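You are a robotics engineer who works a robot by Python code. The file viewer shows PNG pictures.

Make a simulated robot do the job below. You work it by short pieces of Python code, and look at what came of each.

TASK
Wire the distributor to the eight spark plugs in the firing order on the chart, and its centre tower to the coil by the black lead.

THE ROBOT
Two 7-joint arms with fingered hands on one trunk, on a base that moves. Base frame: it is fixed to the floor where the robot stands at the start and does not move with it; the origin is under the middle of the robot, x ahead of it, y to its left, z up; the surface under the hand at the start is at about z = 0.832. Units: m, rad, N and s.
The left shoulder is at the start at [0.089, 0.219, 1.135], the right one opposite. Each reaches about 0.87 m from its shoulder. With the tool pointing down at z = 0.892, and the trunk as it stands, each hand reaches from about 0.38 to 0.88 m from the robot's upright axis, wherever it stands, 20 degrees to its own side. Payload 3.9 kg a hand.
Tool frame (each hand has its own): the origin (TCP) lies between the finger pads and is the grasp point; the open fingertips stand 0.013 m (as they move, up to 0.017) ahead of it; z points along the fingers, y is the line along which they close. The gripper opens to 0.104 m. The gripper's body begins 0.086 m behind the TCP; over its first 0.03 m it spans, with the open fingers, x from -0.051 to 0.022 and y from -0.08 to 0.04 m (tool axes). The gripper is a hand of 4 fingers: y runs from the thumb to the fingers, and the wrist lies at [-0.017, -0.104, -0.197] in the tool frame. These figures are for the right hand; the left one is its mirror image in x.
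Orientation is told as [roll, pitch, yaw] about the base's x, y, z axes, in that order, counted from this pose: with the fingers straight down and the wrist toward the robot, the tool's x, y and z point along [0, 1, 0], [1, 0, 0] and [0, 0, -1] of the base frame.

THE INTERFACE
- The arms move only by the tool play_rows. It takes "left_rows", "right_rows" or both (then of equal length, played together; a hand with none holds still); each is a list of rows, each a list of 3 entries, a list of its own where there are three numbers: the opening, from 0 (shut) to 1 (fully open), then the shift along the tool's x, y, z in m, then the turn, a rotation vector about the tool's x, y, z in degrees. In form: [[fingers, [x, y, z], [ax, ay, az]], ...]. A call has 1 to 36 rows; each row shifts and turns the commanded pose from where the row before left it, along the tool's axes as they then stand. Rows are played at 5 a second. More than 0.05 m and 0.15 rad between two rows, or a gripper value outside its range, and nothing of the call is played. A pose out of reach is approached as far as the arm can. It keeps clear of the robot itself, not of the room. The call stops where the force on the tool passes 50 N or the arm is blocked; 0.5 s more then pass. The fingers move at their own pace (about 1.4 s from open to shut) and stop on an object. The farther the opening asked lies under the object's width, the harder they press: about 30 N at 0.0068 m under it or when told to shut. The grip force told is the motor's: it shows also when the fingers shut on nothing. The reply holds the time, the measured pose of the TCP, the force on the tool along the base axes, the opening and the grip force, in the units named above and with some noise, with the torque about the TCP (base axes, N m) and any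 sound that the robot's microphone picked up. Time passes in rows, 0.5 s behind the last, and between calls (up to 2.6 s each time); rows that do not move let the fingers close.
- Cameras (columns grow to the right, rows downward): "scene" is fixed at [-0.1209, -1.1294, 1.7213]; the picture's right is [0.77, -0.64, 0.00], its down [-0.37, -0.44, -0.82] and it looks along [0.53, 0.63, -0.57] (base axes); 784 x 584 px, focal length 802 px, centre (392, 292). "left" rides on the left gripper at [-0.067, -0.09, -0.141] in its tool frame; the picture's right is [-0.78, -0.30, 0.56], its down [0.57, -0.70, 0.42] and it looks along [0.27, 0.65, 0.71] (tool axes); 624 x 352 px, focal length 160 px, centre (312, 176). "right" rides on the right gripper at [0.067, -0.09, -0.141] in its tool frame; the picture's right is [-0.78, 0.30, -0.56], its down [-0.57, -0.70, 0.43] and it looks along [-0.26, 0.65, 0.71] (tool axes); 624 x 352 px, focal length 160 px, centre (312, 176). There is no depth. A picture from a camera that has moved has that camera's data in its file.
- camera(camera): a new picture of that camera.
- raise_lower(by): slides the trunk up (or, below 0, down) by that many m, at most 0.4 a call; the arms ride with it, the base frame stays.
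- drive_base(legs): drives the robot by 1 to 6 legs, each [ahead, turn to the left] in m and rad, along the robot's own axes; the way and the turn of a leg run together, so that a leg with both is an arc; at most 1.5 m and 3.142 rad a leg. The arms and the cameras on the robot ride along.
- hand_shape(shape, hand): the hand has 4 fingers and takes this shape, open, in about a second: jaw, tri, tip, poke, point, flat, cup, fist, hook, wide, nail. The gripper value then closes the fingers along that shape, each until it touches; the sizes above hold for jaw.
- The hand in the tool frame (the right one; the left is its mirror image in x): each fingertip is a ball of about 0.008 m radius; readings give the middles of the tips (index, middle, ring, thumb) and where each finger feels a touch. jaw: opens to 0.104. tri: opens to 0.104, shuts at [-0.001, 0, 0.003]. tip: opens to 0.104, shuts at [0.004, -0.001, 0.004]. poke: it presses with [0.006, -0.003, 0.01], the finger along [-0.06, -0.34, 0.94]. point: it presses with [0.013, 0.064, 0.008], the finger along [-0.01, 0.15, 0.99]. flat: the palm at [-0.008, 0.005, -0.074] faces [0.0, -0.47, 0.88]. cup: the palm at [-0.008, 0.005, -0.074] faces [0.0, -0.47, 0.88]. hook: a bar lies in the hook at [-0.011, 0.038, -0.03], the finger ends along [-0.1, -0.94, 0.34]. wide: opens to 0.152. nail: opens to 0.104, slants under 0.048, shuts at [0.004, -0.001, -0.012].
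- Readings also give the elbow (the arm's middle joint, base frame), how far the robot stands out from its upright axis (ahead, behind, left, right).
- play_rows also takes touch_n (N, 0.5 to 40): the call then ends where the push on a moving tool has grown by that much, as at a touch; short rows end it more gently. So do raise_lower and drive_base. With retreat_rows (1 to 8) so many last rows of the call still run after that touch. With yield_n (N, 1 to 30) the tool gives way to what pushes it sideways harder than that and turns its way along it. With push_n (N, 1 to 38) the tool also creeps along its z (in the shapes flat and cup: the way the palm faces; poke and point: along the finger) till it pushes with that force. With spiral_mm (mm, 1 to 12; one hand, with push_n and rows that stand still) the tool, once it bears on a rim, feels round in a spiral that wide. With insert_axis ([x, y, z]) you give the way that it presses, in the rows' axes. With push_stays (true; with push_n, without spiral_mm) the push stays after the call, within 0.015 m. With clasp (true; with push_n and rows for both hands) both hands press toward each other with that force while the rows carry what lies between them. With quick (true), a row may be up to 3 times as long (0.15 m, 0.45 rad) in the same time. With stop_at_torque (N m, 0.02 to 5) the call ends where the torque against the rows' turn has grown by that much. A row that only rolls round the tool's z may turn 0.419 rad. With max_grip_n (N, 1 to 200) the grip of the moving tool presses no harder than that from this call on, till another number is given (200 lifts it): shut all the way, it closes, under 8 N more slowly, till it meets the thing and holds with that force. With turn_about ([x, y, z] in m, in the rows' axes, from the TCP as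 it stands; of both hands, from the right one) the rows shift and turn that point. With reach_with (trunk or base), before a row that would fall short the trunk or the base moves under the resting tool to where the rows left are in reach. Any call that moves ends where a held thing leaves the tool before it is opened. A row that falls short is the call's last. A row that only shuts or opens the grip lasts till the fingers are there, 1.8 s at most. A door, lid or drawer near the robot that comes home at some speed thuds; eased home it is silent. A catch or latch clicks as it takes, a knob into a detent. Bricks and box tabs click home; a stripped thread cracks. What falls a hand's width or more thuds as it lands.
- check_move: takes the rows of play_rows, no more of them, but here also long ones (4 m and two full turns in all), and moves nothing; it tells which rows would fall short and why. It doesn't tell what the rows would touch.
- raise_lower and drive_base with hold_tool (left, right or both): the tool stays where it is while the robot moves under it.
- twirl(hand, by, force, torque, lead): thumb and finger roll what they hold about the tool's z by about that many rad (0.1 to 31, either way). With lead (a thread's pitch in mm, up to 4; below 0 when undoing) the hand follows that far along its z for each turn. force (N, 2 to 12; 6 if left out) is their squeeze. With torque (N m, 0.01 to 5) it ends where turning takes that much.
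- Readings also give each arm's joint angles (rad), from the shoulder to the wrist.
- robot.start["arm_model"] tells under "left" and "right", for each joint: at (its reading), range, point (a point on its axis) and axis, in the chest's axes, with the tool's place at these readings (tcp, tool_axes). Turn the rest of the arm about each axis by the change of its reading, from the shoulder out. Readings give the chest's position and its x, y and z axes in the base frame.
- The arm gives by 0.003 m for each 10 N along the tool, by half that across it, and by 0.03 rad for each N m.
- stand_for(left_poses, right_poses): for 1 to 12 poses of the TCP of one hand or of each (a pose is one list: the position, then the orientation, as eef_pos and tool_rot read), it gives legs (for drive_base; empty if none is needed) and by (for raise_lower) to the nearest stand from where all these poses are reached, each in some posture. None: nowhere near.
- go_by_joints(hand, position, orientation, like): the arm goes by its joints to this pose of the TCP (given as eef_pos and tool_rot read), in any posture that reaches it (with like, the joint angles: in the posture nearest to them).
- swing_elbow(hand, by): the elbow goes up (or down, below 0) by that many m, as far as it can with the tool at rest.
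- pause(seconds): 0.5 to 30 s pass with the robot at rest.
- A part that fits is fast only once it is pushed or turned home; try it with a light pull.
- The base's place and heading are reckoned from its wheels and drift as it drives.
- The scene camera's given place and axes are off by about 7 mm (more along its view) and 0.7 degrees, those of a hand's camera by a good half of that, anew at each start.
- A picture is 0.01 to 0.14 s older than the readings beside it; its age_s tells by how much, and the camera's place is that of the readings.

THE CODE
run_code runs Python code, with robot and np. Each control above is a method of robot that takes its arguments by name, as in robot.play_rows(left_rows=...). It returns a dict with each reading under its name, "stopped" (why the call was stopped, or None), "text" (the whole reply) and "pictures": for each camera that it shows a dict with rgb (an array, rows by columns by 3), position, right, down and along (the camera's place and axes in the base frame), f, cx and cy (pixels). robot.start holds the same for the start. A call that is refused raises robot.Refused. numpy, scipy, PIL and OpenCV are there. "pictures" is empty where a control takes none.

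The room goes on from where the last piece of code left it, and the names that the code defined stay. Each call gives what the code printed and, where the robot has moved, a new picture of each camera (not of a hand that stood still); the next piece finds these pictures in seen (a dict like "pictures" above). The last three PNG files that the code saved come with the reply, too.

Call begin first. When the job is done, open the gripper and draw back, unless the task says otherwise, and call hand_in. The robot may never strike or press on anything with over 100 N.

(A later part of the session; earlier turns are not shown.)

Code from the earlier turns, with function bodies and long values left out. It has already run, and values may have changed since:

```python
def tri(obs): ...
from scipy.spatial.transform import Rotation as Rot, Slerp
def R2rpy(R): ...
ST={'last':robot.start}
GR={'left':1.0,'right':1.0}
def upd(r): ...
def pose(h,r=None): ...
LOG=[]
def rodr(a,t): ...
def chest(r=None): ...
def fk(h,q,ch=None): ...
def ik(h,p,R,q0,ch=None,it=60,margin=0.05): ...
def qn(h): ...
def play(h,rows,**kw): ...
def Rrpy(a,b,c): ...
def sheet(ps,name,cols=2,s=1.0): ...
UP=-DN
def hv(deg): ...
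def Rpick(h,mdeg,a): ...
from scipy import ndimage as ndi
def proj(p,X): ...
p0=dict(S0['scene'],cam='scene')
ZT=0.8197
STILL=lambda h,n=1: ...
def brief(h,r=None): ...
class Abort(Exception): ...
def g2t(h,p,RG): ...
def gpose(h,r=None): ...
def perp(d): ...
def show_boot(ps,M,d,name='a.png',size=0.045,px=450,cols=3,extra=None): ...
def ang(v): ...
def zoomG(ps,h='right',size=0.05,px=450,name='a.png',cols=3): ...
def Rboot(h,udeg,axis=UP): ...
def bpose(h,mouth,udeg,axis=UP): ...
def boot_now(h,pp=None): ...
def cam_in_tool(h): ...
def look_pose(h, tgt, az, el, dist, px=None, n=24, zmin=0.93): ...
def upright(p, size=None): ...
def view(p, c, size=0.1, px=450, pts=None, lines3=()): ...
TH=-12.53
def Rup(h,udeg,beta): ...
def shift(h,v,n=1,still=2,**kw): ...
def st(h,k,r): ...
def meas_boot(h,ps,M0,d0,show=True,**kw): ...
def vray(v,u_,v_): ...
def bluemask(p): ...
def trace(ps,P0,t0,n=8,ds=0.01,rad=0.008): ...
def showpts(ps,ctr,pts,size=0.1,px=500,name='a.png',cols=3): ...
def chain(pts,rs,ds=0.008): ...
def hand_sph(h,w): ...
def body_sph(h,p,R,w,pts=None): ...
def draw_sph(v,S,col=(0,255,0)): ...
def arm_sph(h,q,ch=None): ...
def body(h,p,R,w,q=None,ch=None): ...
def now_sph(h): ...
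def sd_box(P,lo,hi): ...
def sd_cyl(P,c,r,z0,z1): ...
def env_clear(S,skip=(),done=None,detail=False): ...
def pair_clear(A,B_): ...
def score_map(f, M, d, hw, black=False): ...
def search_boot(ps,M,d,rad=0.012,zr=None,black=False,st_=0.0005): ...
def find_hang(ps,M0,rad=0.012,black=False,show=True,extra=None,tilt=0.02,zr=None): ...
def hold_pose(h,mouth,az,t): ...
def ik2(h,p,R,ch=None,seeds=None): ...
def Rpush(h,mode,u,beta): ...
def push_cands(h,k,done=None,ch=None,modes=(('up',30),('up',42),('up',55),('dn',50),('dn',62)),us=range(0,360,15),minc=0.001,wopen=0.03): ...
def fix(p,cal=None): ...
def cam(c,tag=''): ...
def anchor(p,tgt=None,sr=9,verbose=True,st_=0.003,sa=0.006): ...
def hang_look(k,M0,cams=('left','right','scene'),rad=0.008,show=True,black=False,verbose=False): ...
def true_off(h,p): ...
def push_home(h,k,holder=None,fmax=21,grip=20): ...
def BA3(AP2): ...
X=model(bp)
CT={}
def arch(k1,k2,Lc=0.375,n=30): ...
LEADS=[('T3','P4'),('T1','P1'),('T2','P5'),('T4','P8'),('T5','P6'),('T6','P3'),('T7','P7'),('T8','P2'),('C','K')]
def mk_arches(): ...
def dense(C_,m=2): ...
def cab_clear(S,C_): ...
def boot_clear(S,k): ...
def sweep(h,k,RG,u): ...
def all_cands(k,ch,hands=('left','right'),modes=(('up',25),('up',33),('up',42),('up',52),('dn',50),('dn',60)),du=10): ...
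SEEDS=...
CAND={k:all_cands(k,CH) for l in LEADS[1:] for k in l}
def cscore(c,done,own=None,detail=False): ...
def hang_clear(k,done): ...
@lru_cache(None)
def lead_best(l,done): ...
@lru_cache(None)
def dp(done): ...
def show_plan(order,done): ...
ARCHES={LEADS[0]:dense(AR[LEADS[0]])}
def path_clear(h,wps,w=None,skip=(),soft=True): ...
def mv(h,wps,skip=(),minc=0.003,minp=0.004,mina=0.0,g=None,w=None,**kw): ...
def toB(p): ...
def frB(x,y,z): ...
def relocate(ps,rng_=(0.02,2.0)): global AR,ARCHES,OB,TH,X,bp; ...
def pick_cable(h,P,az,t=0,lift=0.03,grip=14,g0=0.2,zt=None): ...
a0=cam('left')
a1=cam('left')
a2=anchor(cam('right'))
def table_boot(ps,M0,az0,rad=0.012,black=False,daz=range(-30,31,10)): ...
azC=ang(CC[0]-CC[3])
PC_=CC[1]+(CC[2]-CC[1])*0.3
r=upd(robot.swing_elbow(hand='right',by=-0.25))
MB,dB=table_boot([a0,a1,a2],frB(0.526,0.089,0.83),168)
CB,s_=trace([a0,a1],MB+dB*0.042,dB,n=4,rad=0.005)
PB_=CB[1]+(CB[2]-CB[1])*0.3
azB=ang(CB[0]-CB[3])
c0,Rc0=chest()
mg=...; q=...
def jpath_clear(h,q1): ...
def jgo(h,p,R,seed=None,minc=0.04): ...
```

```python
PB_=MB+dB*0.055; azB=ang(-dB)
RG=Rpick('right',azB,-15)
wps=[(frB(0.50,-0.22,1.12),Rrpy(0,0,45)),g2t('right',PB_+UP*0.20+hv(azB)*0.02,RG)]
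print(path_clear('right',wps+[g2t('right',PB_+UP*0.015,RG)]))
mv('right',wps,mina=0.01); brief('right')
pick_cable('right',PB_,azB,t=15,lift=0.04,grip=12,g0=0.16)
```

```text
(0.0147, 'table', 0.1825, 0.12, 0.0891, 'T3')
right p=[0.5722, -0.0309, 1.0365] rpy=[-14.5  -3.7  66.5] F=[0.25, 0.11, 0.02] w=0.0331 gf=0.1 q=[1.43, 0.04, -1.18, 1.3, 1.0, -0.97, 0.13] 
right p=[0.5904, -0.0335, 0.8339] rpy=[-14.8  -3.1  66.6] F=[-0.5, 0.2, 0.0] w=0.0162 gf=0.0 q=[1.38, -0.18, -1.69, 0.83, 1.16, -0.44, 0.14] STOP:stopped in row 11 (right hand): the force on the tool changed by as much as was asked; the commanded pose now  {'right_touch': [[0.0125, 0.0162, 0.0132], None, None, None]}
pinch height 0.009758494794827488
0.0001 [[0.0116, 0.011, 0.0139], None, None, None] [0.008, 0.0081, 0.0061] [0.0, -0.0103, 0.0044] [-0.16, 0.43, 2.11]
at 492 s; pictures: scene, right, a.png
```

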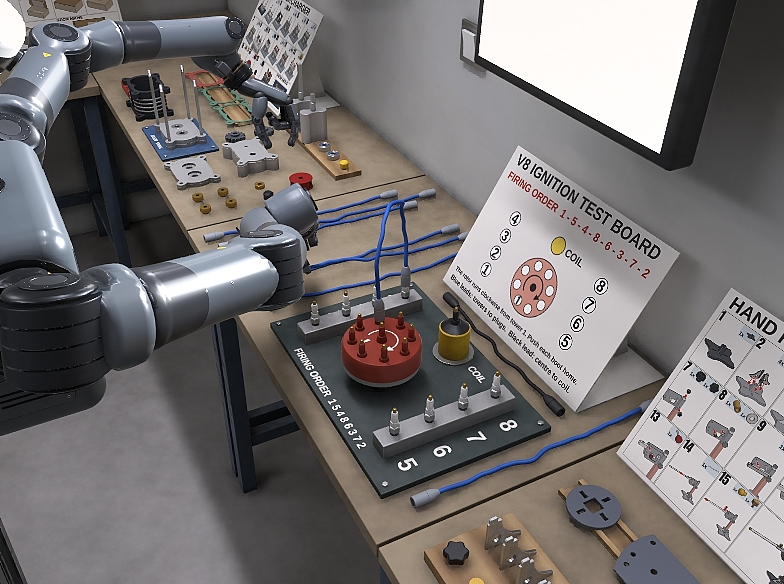

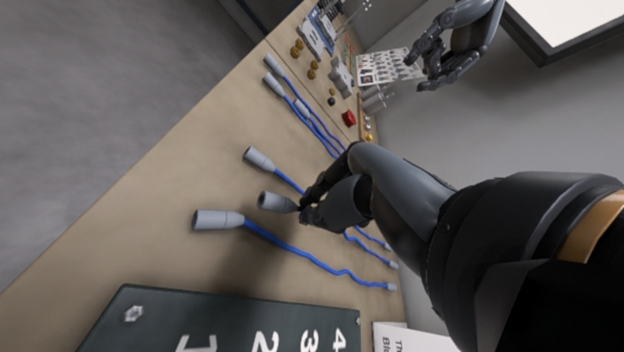

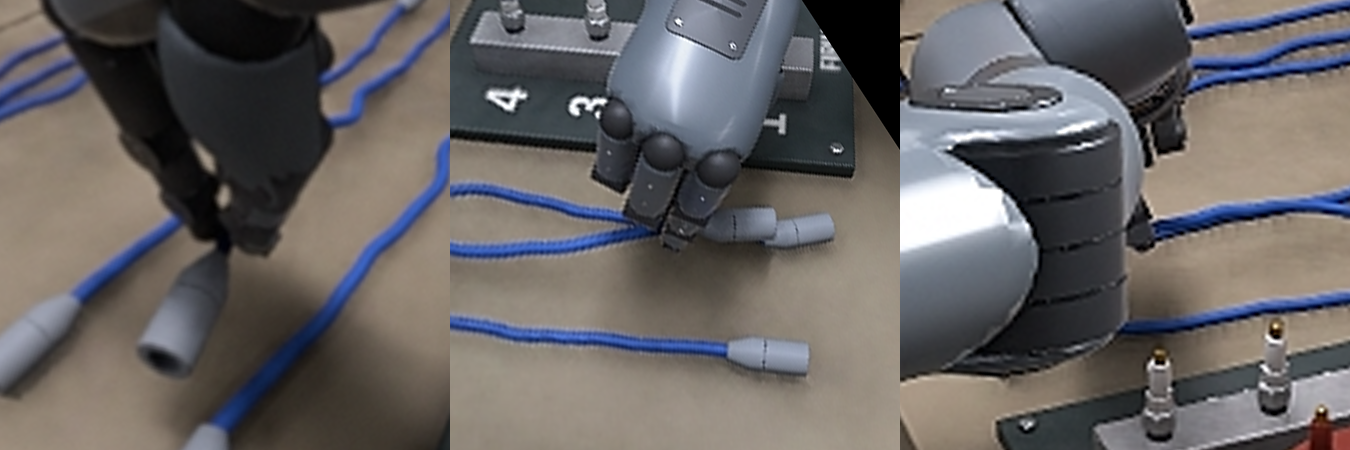

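```python
mv('right',[g2t('right',frB(0.52,0.08,0.94),Rpick('right',azB,-35))],step=0.012,astep=0.06); upd(robot.pause(seconds=0.5))
v1=cam('left')
mv('left',[(frB(0.60,0.20,1.08),Rrpy(0,0,-30))],minp=0.02); upd(robot.pause(seconds=0.5))
v2=cam('left'); v3=cam('right'); v4=cam('scene')
g,RG=gpose('right')
Ch,s_=trace([v1,v2,v4],g-hv(azB)*0.012,-hv(azB)+UP*0.2,n=16,rad=0.008); print(toB(Ch),s_)
showpts([v1,v2,v3,v4],Ch[8],Ch,0.13,450,cols=4);
```

```text
[[0.5315 0.0796 0.941 ]
 [0.5408 0.0824 0.9394]
 [0.5502 0.0851 0.9378]
 [0.5598 0.0871 0.936 ]
 [0.5695 0.0893 0.9356]
 [0.579  0.092  0.9352]
 [0.5887 0.0938 0.9337]
 [0.5982 0.0945 0.9311]
 [0.6077 0.0956 0.9284]
 [0.6173 0.097  0.926 ]
 [0.6268 0.0975 0.923 ]
 [0.6355 0.0977 0.9183]
 [0.6443 0.0966 0.9137]
 [0.6527 0.0948 0.9087]
 [0.6615 0.0938 0.9041]
 [0.6706 0.0954 0.9006]
 [0.6793 0.0992 0.8975]] [0.58, 0.82, 0.94, 0.92, 0.93, 0.91, 0.9, 0.9, 0.89, 0.9, 0.85, 0.83, 0.84, 0.85, 0.81, 0.8]
at 498 s; pictures: scene, right, left, a.png
```

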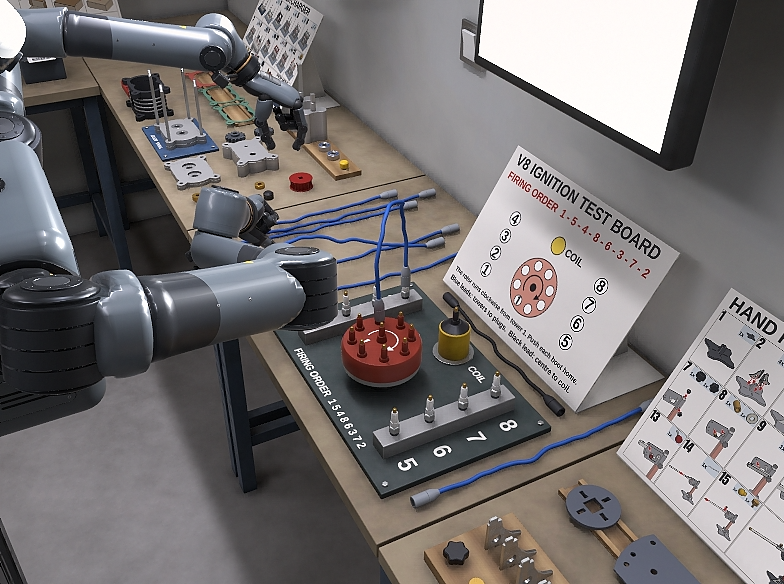

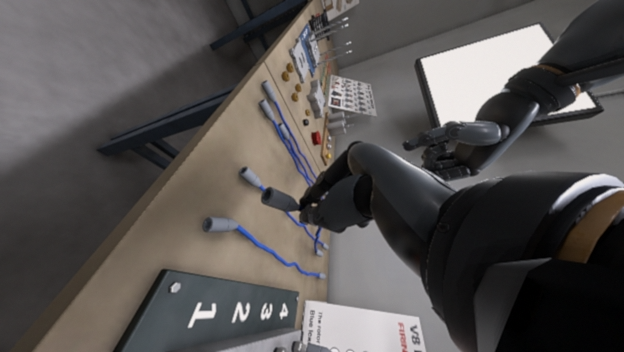

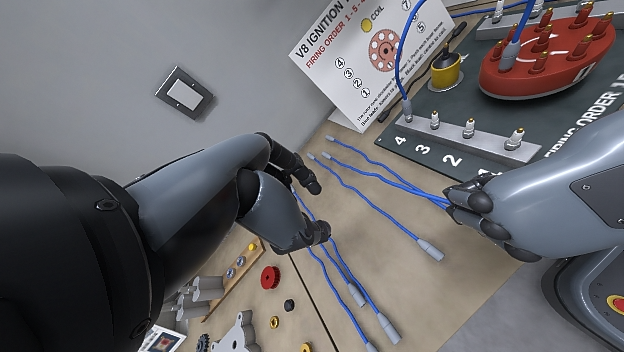

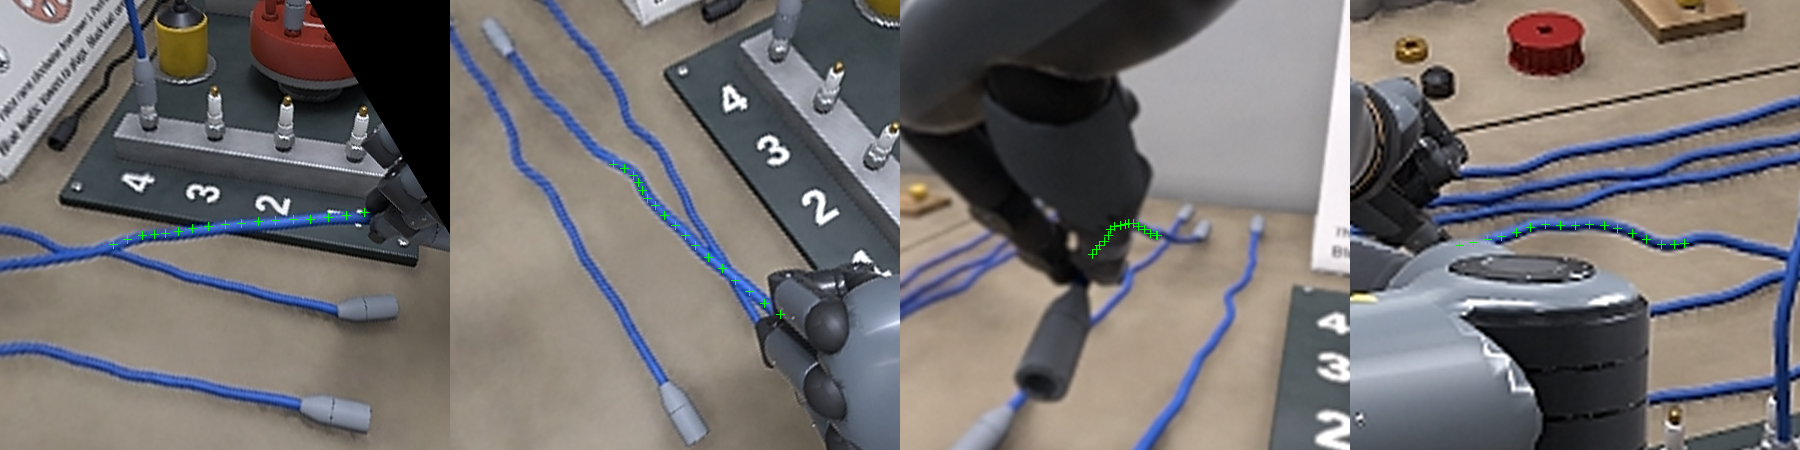

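```python
def take_air(h,P,az,t,grip=14,g0=0.28,pre=()):
    RG=Rpick(h,az,-t); z=RG[:,2]
    mv(h,list(pre)+[g2t(h,P-z*0.07,RG),g2t(h,P-z*0.02,RG)],g=g0,minp=0.008,exact=True,step=0.02)
    mv(h,[g2t(h,P+z*0.0005,RG)],step=0.006,exact=True)
    GR[h]=0.0; r=play(h,STILL(h,4),max_grip_n=grip); print(r[h+'_grip_width'],r[h+'_fingertips'][0],r[h+'_fingertips'][3])
    a=cam(h); o=cam('left' if h=='right' else 'right'); c=cam('scene'); g=gpose(h)[0]
    showpts([a,o,c],g,[g],0.06)
azH=ang(Ch[6]-Ch[10]); print(azH,ik2('left',*g2t('left',Ch[8],Rpick('left',azH,20))))
take_air('left',Ch[8],azH,-20)
```

```text
173.04572893796447 (np.float64(0.612747727712954), array([ 1.0926,  1.1134, -1.1399,  1.1503,  2.1931, -1.3944, -0.9941]))
0.0001 [-0.0072, 0.0053, 0.0058] [0.0005, -0.0123, 0.0042]
at 509 s; pictures: scene, left, a.png
```

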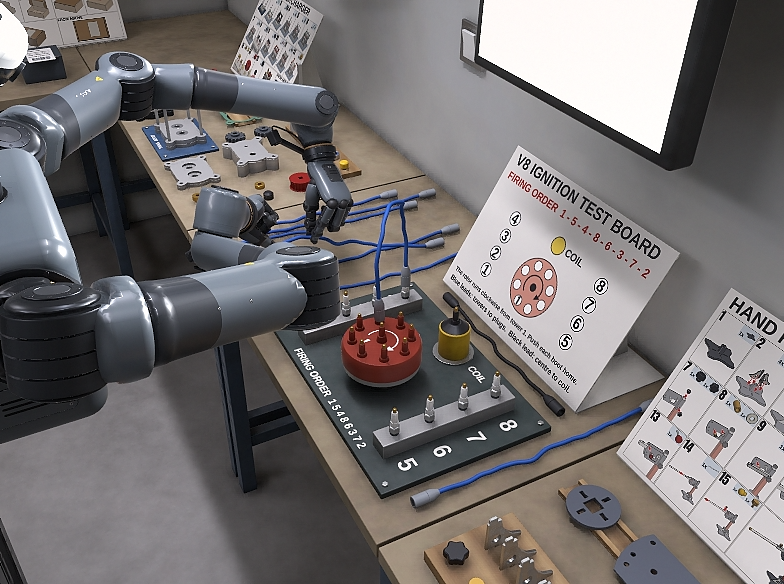

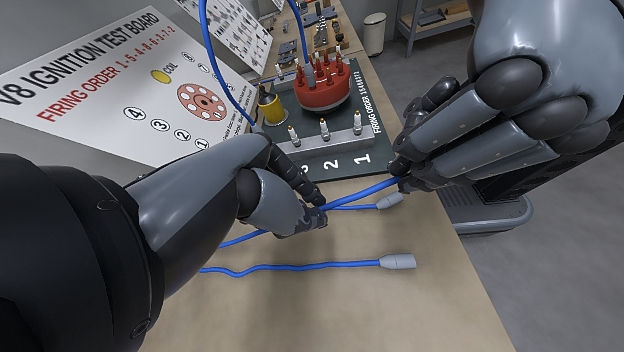

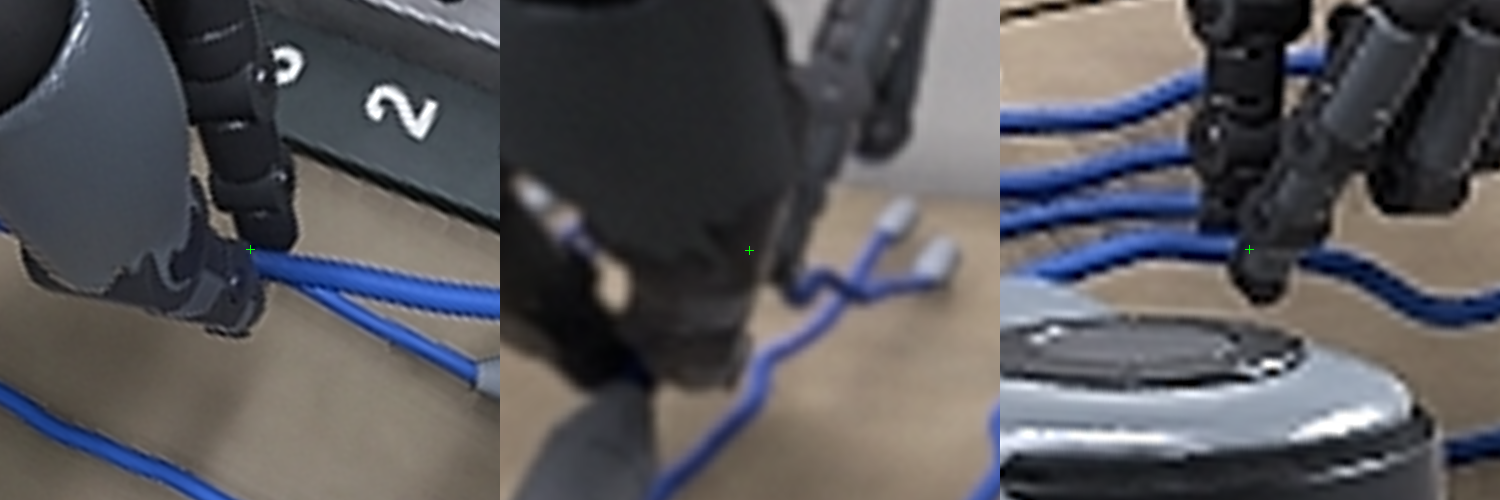

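```python
GR['right']=0.3; play('right',STILL('right',2))
p,R=pose('right'); mv('right',[(p-R[:,2]*0.05,R),(frB(0.47,0.0,1.06),R),(frB(0.50,-0.25,1.08),Rrpy(0,0,35))],mina=0.02)
g,RG=gpose('left')
mv('left',[g2t('left',frB(0.62,0.13,1.02),Rpick('left',185,20)),g2t('left',frB(0.62,0.16,1.16),Rpick('left',215,25))],step=0.012,astep=0.06); upd(robot.pause(seconds=1.5))
v1=cam('left'); v2=cam('right'); v3=cam('scene'); g=gpose('left')[0]
showpts([v1,v2,v3],g-UP*0.12,[g],0.22,600);
```

```text
at 522 s; pictures: scene, right, left, a.png
```

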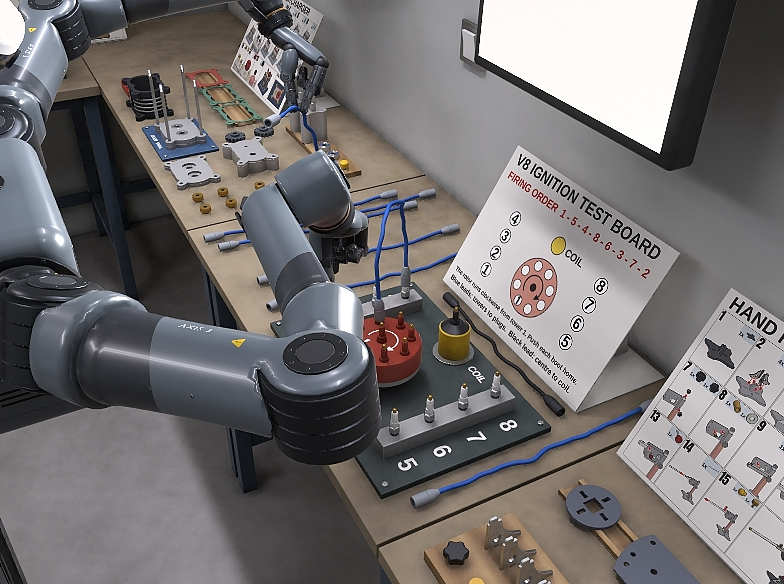

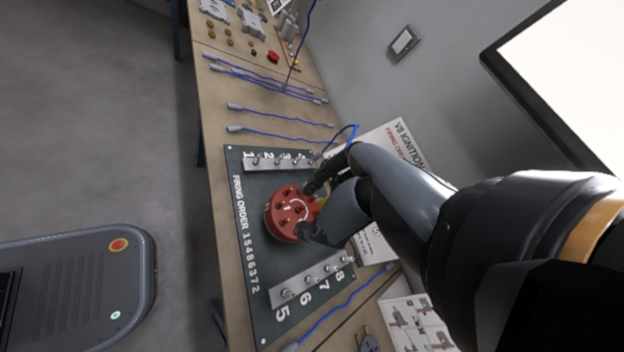

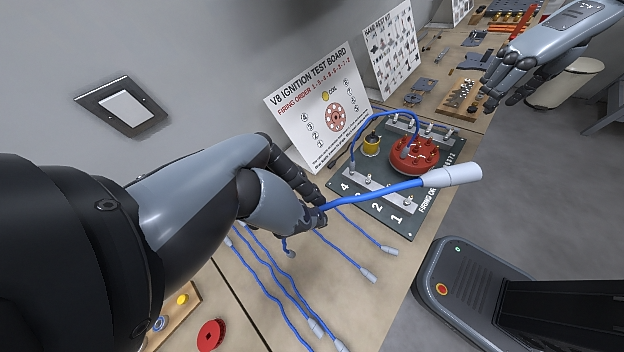

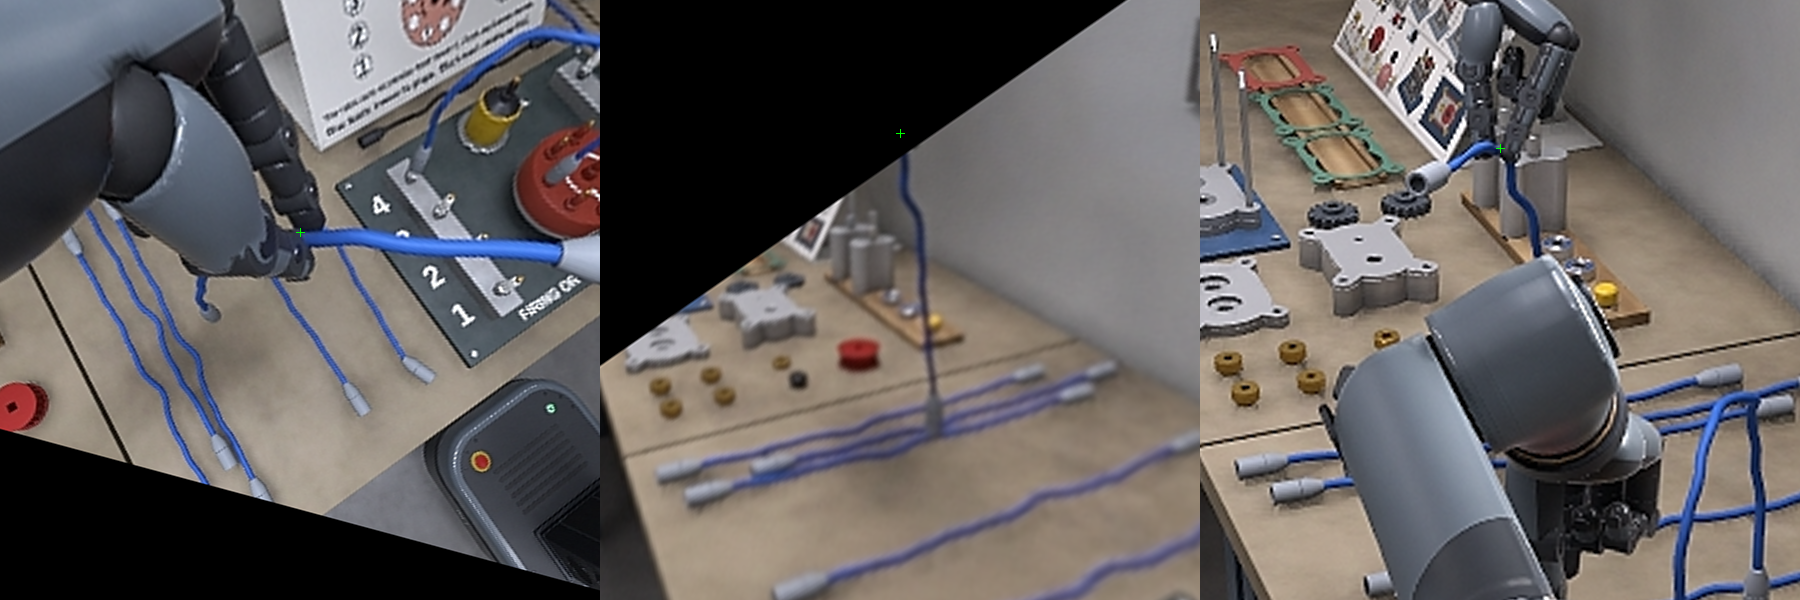

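```python
mv('right',[(frB(0.48,-0.14,1.00),Rrpy(25,-10,35))],mina=0.02); upd(robot.pause(seconds=0.5))
v2=cam('right'); v1=cam('left'); v3=cam('scene')
g,RG=gpose('left')
M0=tri([(fix(v1),291,254),(fix(LOG[-5]),285,88)]); print(toB(M0),M0-g)
M,d=find_hang([v1,v2,v3],M0-UP*0.015,rad=0.02,show=False,tilt=0.3); print(M-g)
ims=[view(v2,M+UP*0.08,0.13)]
shift('left',UP*-(M[2]-ZT+0.025),12,4); v4=cam('right'); ims.append(view(v4,M+UP*0.05,0.13))
shift('left',UP*(M[2]-ZT+0.025),12,8); v5=cam('right'); ims.append(view(v5,M+UP*0.08,0.13))
ims+=[view(v1,g+hv(215)*0.08,0.1),view(v2,g+hv(215)*0.05,0.13),view(v3,g+hv(215)*0.05,0.13)]
sheet(ims,'a.png',3)
```

```text
[0.6992 0.2331 0.8819] [ 0.0918  0.0532 -0.2789]
hang [0.7287 0.0834 0.8665] [0.0077 0.0048 1.    ] [1.01, 0.6, 0.78] [1.02, 0.63, 0.78]
[ 0.0883  0.0574 -0.2943]
at 532 s; pictures: scene, right, a.png
```

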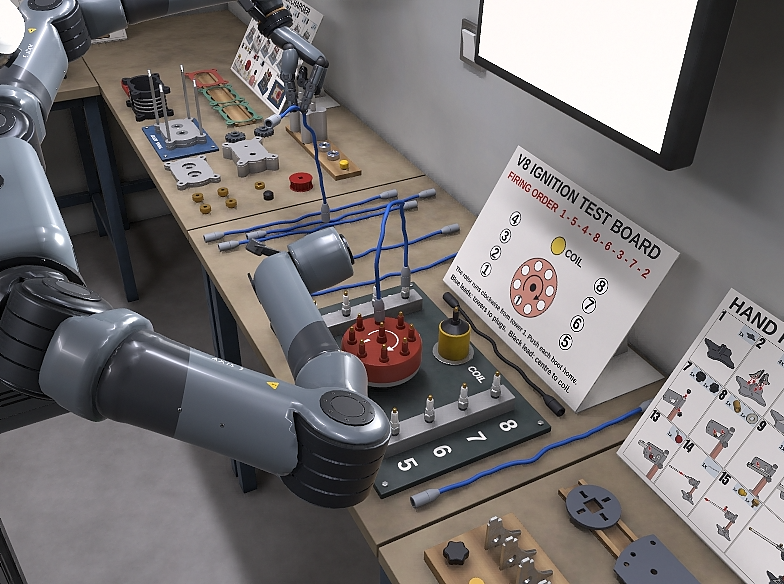

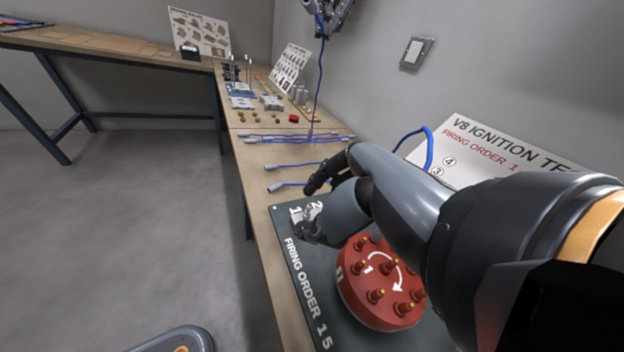

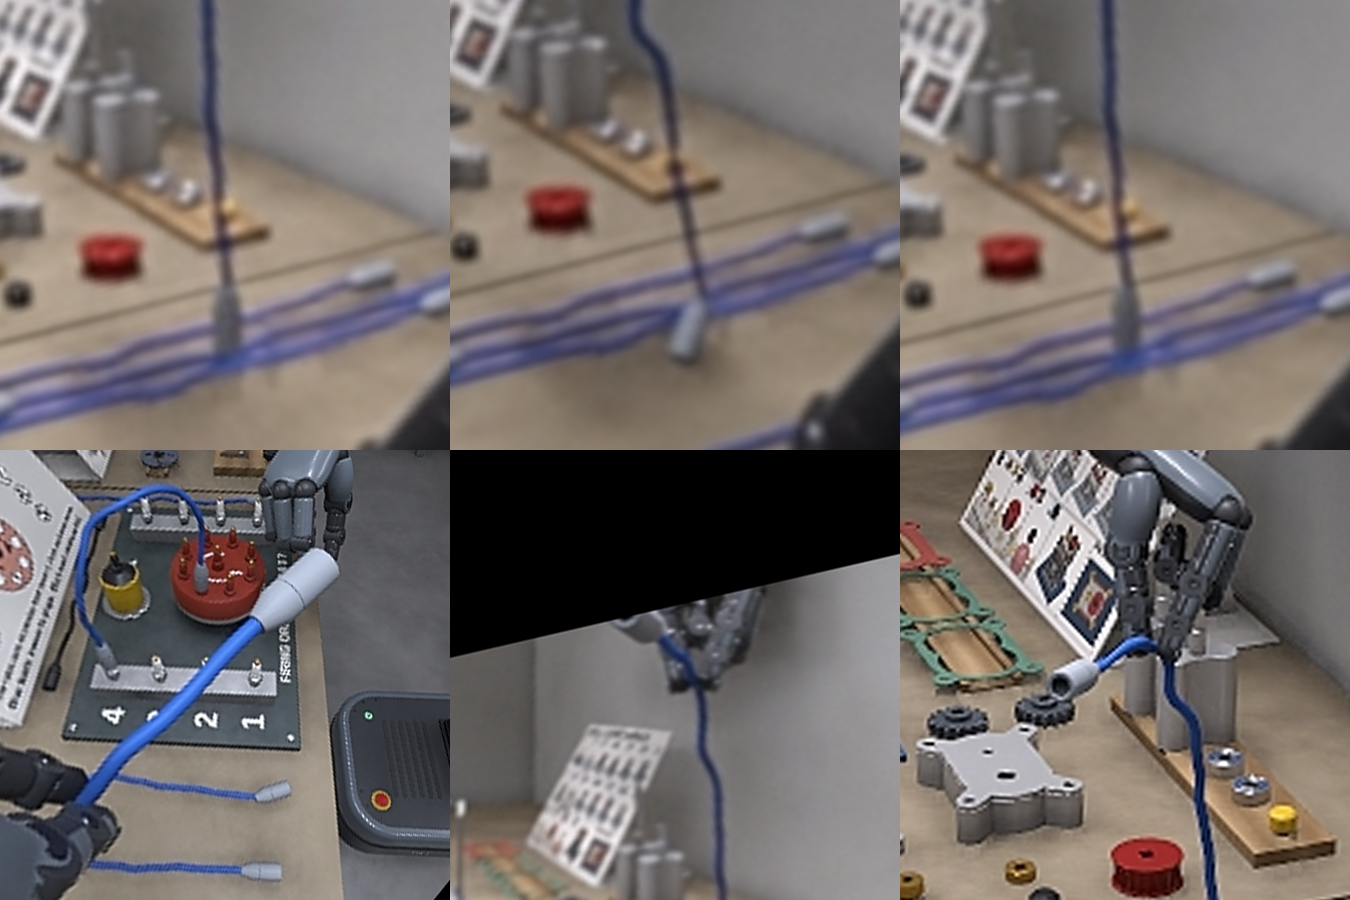

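```python
def done_leads(): return tuple(sorted(ARCHES))
def best_push(k,h,n=6,own=None):
    cs=sorted([c for c in CAND[k] if c['h']==h],key=lambda c:-cscore(c,done_leads(),own))[:n]
    for c in cs: print(k,h,c['mode'],c['beta'],c['ub'],'mg',round(float(c['mg']),2),(np.array(cscore(c,done_leads(),own,True))*1000).round(),c['q'].round(1))
    return cs
k='T4'; cs=best_push(k,'right')
g,RG=gpose('left'); OFFH=Rot.from_euler('z',-215,degrees=True).apply(M-g); print(OFFH)
def hang_pose(h,mouth,az,t): return g2t(h,np.array(mouth)-Rot.from_euler('z',az,degrees=True).apply(OFFH),Rpick(h,az,-t))
c=cs[0]; RGp=Rpush('right',c['mode'],c['ub']+TH,c['beta']); Sp=body('right',*g2t('right',X[k]+UP*0.02,RGp),0.03,c['q'])
for az in (190,215,240,265,290):
    pp,RR=hang_pose('left',X[k],az,-25); mg,q=ik2('left',pp,RR); print(az,round(mg,2),q.round(1),round(pair_clear(body('left',pp,RR,0,q),Sp),3),env_clear(body('left',pp,RR,0,q)))
```

```text
T4 right up 33 310 mg 0.91 [11. 11. 27. 14.] [ 0.8  0.6 -0.8  1.6  1.3 -1.   0.6]
T4 right up 25 310 mg 0.85 [11. 11. 27. 14.] [ 0.8  0.6 -0.8  1.7  1.1 -1.   0.6]
T4 right up 42 300 mg 0.87 [10. 10. 24. 14.] [ 0.8  0.7 -0.8  1.6  1.3 -0.9  0.8]
T4 right up 33 300 mg 0.81 [10. 10. 23. 14.] [ 0.8  0.6 -0.8  1.7  1.1 -1.   0.8]
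T4 right up 25 300 mg 0.78 [10. 10. 23. 14.] [ 0.7  0.6 -0.8  1.7  0.9 -1.1  0.9]
T4 right up 25 320 mg 0.95 [10. 10. 30. 14.] [ 0.9  0.6 -0.9  1.6  1.3 -1.1  0.4]
[-0.1057  0.0029 -0.2936]
190 0.71 [ 1.7  1.  -1.1  1.8  2.2 -1.2  0.3] 0.079 (np.float64(0.19321757804461834), 'light')
215 0.64 [ 1.8  1.  -1.3  1.9  1.9 -1.   0.9] 0.07 (np.float64(0.18107664534039977), 'light')
240 0.64 [ 1.9  0.9 -1.4  1.9  1.6 -1.   1.5] 0.057 (np.float64(0.1660632025246856), 'light')
265 0.77 [ 2.   0.8 -1.5  1.7  1.4 -1.2  2. ] 0.055 (np.float64(0.13566194122744774), 'light')
290 0.58 [ 2.   0.6 -1.5  1.5  1.4 -1.4  2.3] 0.072 (np.float64(0.10921197013945444), 'light')
at 532 s; pictures: none, as the robot has not moved
```

```python
def standoff(h,k,c,dist=0.06,up=0.04): 
    u=c['ub']+TH; return g2t(h,X[k]+hv(u)*dist+UP*up,Rpush(h,c['mode'],u,c['beta']))
pp,RR=standoff('right',k,c)
mv('right',[(frB(0.52,-0.36,1.08),Rrpy(15,0,10)),(pp+UP*0.05+hv(TH-90)*0.03,RR),(pp,RR)],g=0.28,mina=0.01); brief('right')
az=222
wps=[hang_pose('left',frB(0.62,0.10,1.0),az,-25),hang_pose('left',frB(0.565,-0.10,1.0),az,-25),hang_pose('left',frB(0.57,-0.21,0.99),az,-25),hang_pose('left',frB(0.62,-0.225,0.98),az,-25),hang_pose('left',X[k]+UP*0.025,az,-25)]
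print(path_clear('left',wps))
mv('left',wps,step=0.012,astep=0.06,minp=0.02); upd(robot.pause(seconds=2))
M,ps=hang_look(k,X[k]+UP*0.025,rad=0.015,verbose=True)
```

```text
right p=[0.6074, -0.3929, 0.9781] rpy=[32.1  7.6 16.2] F=[0.58, 0.71, -0.31] w=0.0284 gf=0.1 q=[1.14, 0.85, -1.1, 1.48, 1.7, -0.87, 0.44] 
(0.1773, 'light', 0.0761, 0.4, 0.2051, 'T3')
left no anchor
right anchor mm [-0.3  1.1  1.4] deg [-0.22 -0.01 -0.02] n 10 rms 0.35
scene anchor mm [ 0.  0. -0.] deg [-0.01  0.08 -0.01] n 8 rms 0.19
hang [ 0.5756 -0.3368  0.9624] [0.0057 0.0291 0.9996] [0.68, 0.78, 0.65] [0.68, 0.78, 0.66]
  rel mm [-2.4 -2.  25.9]
at 552 s; pictures: scene, right, left, a.png
```

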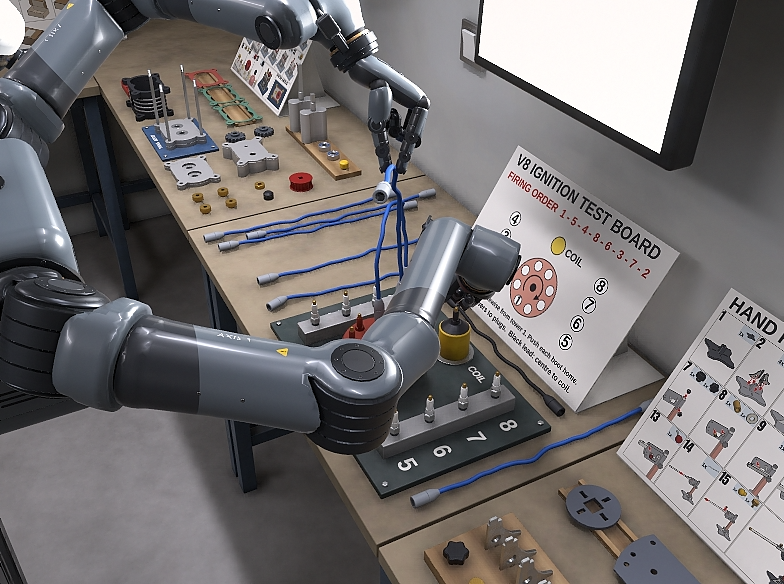

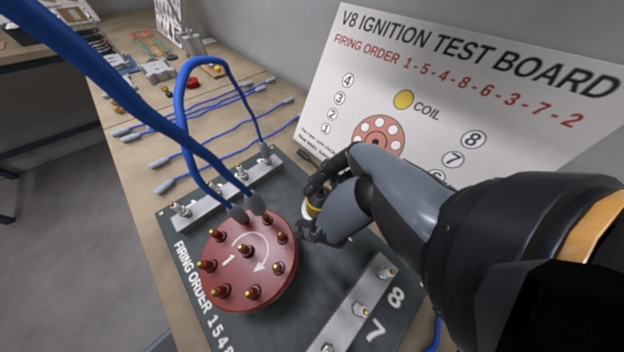

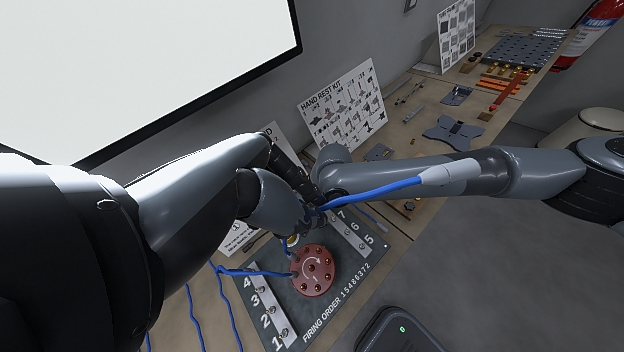

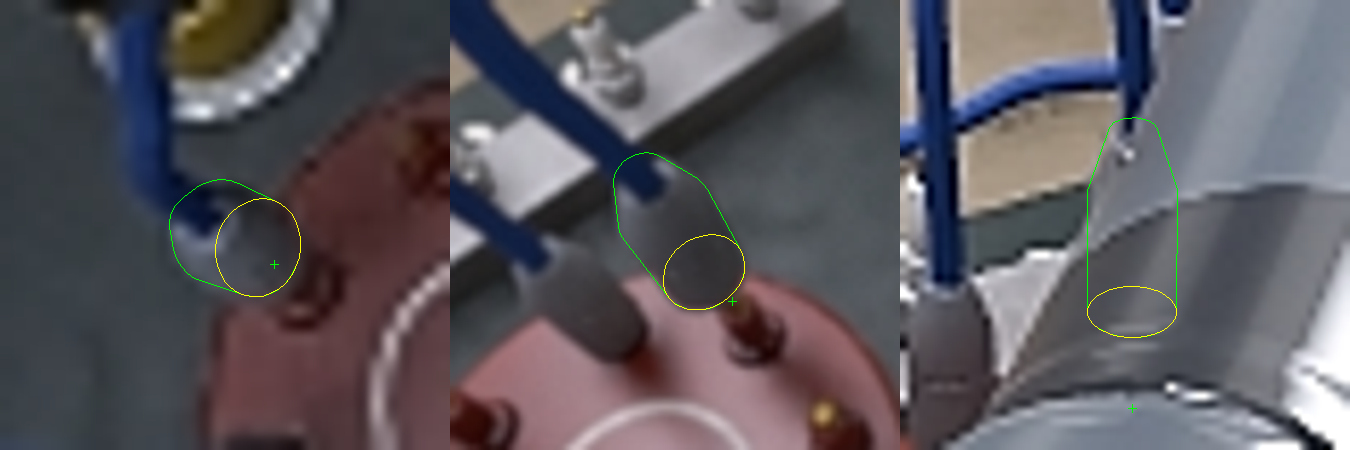

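```python
def blobs(p,kind):
    im=p['rgb'].astype(float); r,g,b=im[...,0],im[...,1],im[...,2]
    s=(g-b)-0.22*(r-b)-0.12*g; s[(r<g)]=0; out=[]
    for thr in (5,1.5):
        lab,n=ndi.label(s>thr)
        for i,sl in enumerate(ndi.find_objects(lab)):
            mm=lab[sl]==i+1; a=mm.sum()
            if a<2 or a>160: continue
            w=np.sqrt(np.maximum(s[sl],0))*mm; yy,xx=np.mgrid[sl]; c=((xx*w).sum()/w.sum()+0.5,(yy*w).sum()/w.sum()+0.5,a)
            if thr==5 or (s[sl][mm].max()<=8 and all(np.hypot(c[0]-o[0],c[1]-o[1])>3 for o in out)): out.append(c)
    return np.array(out).reshape(-1,3)
def blocked(o,P,S):
    fr=0
    for q in P:
        d=q-o; L_=np.linalg.norm(d); d=d/L_; t=np.clip((S[:,:3]-o)@d,0,L_); D=np.linalg.norm(S[:,:3]-o-t[:,None]*d,axis=1)
        fr+=((D<S[:,3]*0.85)&(t>0.07)&(t<L_)).any()
    return fr/len(P)
def robot_sph(p): return np.vstack([body(h,*p[h+'_pose'],0.02,p[h+'_q'],p['chest']) for h in ('left','right')])
def visible(p,M):
    f=fix(p); P=M+UP*np.array([0,0.012,0.024,0.036])[:,None]; uv=proj(f,P); H,W=p['rgb'].shape[:2]
    return blocked(f['position'],P,robot_sph(p))<0.3 and (uv>5).all() and (uv[:,0]<W-5).all() and (uv[:,1]<H-5).all() and (M-f['position'])@f['along']>0.03
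def look_search(h,tgt,azs,els=(15,25),dists=(0.26,),avoid=None,px=None,nroll=16,minc=0.025,top=1):
    px=px or ((440,176) if h=='left' else (184,176)); c,Q=CT[h]; v=Q@np.array([(px[0]-312)/160.5,(px[1]-176)/160.5,1]); v/=np.linalg.norm(v)
    oth=now_sph('left' if h=='right' else 'right'); pn,Rn=pose(h); out=[]; so=fix(p0)['position']; P=tgt+UP*np.array([-0.01,0.01,0.03])[:,None]
    for az in azs:
        for el in els:
            for dist in dists:
                w=-(hv(az+TH)*np.cos(np.radians(el))+UP*np.sin(np.radians(el))); cp=np.array(tgt)-w*dist; Rb=Rot.align_vectors([w],[v])[0].as_matrix()
                for t in np.linspace(0,2*np.pi,nroll,endpoint=False):
                    R=rodr(w,t)@Rb; p=cp-R@c; da=np.linalg.norm(Rot.from_matrix(Rn.T@R).as_rotvec())
                    if da>1.7 or R[2,2]>0.1: continue
                    S=body(h,p,R,0.03)
                    if env_clear(S)[0]<minc: continue
                    q,e,mg,pts=ik(h,p,R,qn(h),it=22)
                    if e>0.002 or mg<0.15: continue
                    S=body(h,p,R,0.03,q)
                    if min([env_clear(S)[0],pair_clear(S,oth)]+[cab_clear(S,C_) for C_ in list(ARCHES.values())+([avoid] if avoid is not None else [])])<minc: continue
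                    if blocked(cp,P,oth)>0: continue
                    sv=blocked(so,P,np.vstack([S,oth]))
                    out.append((min(mg,0.4)-0.2*da-0.5*sv-0.004*el,p,R,az,el,round(sv,1),round(float(mg),2)))
    out.sort(key=lambda o:-o[0]); print([o[3:] for o in out[:5]])
    if not out: raise Abort('no look pose')
    return out[0][1:3]
def hang_look(k,M0,cams=('left','right','scene'),rad=0.008,show=True,black=False,verbose=False,more=()):
    ps=[anchor(cam(n),X[k],verbose=verbose) for n in cams]+list(more); use=[p for p in ps if visible(p,M0)]
    print('using',[p['cam']+('' if 'corr' in p else '?') for p in use],end=' ')
    M,d=find_hang(use,M0,rad=rad,extra=[X[k]],show=False,black=black); print('  rel mm',((M-X[k])*1000).round(1))
    if show: show_boot(ps,M,d,extra=[X[k]],cols=4)
    return M,ps
vso=ps[1]
line=X[k]+UP*np.arange(0.02,0.3,0.01)[:,None]
pp,RR=look_search('right',X[k]+UP*0.02,(190,210,230,250,270,290),avoid=line)
p,R=pose('right'); mv('right',[(p+hv(TH-90)*0.04+UP*0.03,R),(pp,RR)],mina=0.01); upd(robot.pause(seconds=0.5))
M,ps=hang_look(k,M,verbose=True,more=[vso])
```

```text
[(270, 25, np.float64(0.0), 0.91), (250, 15, np.float64(0.0), 0.89), (250, 25, np.float64(0.0), 0.77), (230, 25, np.float64(0.0), 0.52), (270, 15, np.float64(0.0), 0.81)]
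left anchor mm [1.2 0.5 0.1] deg [ 0.04 -0.09 -0.04] n 4 rms 0.46
right anchor mm [-0.1  0.2  0.5] deg [ 0.06 -0.02 -0.04] n 13 rms 0.24
scene anchor mm [ 0.3  0.1 -0. ] deg [-0.12  0.09  0.01] n 11 rms 0.16
using ['left', 'right', 'scene', 'right'] hang [ 0.577  -0.3363  0.9622] [-0.0006  0.0094  1.    ] [0.63, 0.93, 0.84, 0.71] [0.66, 0.96, 0.84, 0.76]
  rel mm [-1.  -1.5 25.7]
at 555 s; pictures: scene, right, a.png
```

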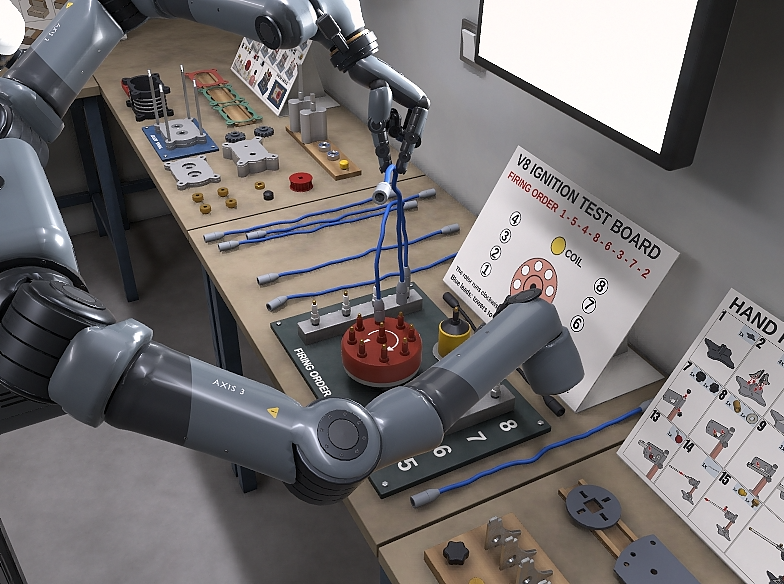

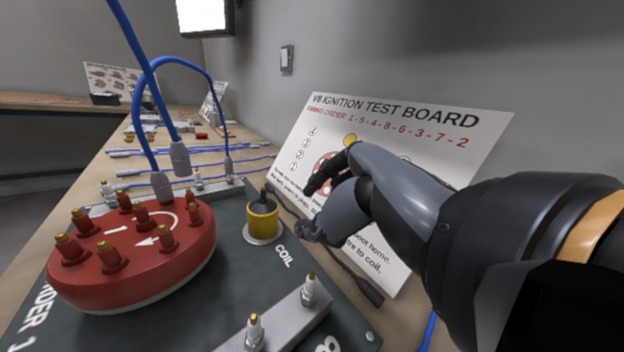

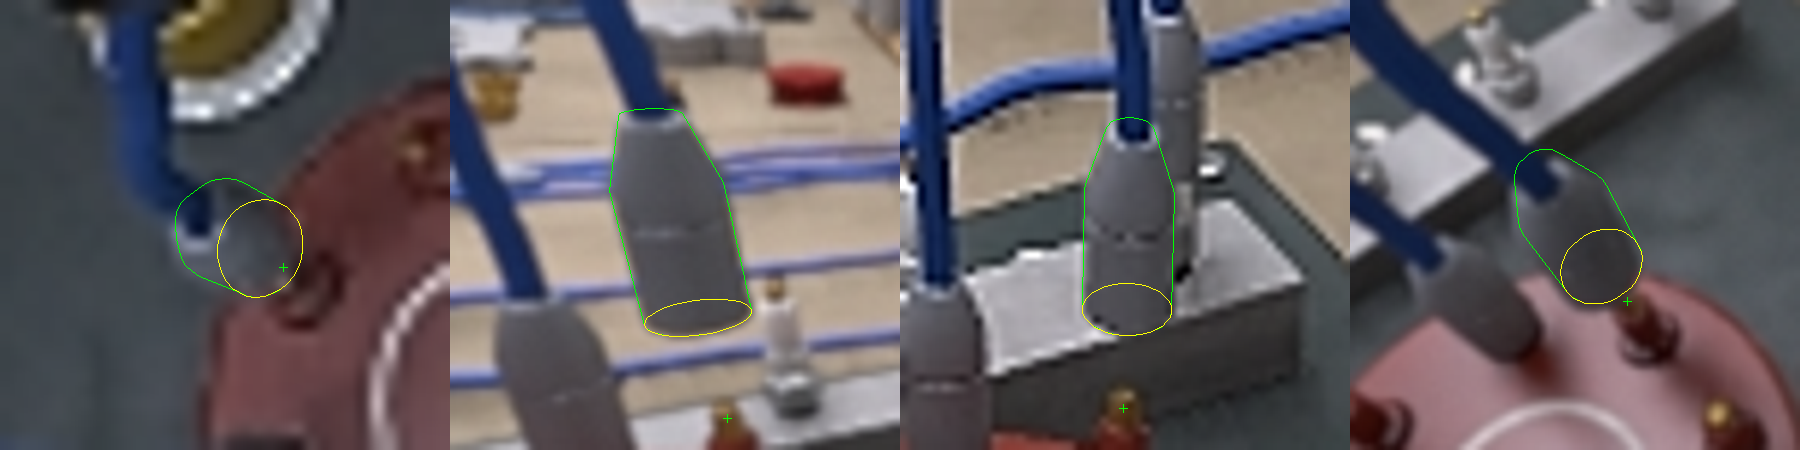

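```python
def preplace(hh,k,M,black=False,cams=('left','right','scene'),zfin=-0.0052):
    for i in range(5):
        dv=X[k]+UP*0.0085-M
        if i and np.linalg.norm(dv[:2])<0.0012 and abs(dv[2])<0.004: break
        shift(hh,dv,max(1,int(np.linalg.norm(dv)/0.002)),7)
        M,ps=hang_look(k,M+dv,rad=0.006,show=False,black=black,cams=cams)
    else: show_boot(ps,M,UP,extra=[X[k]]); raise Abort('not centred')
    ims=show_boot(ps,M,UP,None,extra=[X[k]])
    dv=X[k]+UP*zfin-M; dv[:2]*=0.6; shift(hh,dv,7,4)
    M,ps=hang_look(k,X[k]+UP*zfin,rad=0.005,show=False,black=black,cams=cams)
    sheet(ims+show_boot(ps,M,UP,None,extra=[X[k]]),'a.png',len(ps)); return M
M=preplace('left',k,M)
```

```text
using ['left', 'right', 'scene'] hang [ 0.579  -0.3358  0.9445] [-0.001  0.001  1.   ] [0.65, 0.8, 0.74] [0.66, 0.81, 0.75]
  rel mm [ 1.1 -0.9  8. ]
using ['right', 'scene'] hang [ 0.5779 -0.3358  0.9446] [0.0009 0.0162 0.9999] [0.81, 0.84] [0.81, 0.84]
  rel mm [-0.1 -0.9  8.1]
using ['left', 'right', 'scene'] hang [ 0.5782 -0.334   0.9299] [ 0.002  -0.0015  1.    ] [0.65, 0.68, 0.74] [0.65, 0.7, 0.75]
  rel mm [ 0.2  0.9 -6.7]
at 562 s; pictures: scene, left, a.png
```

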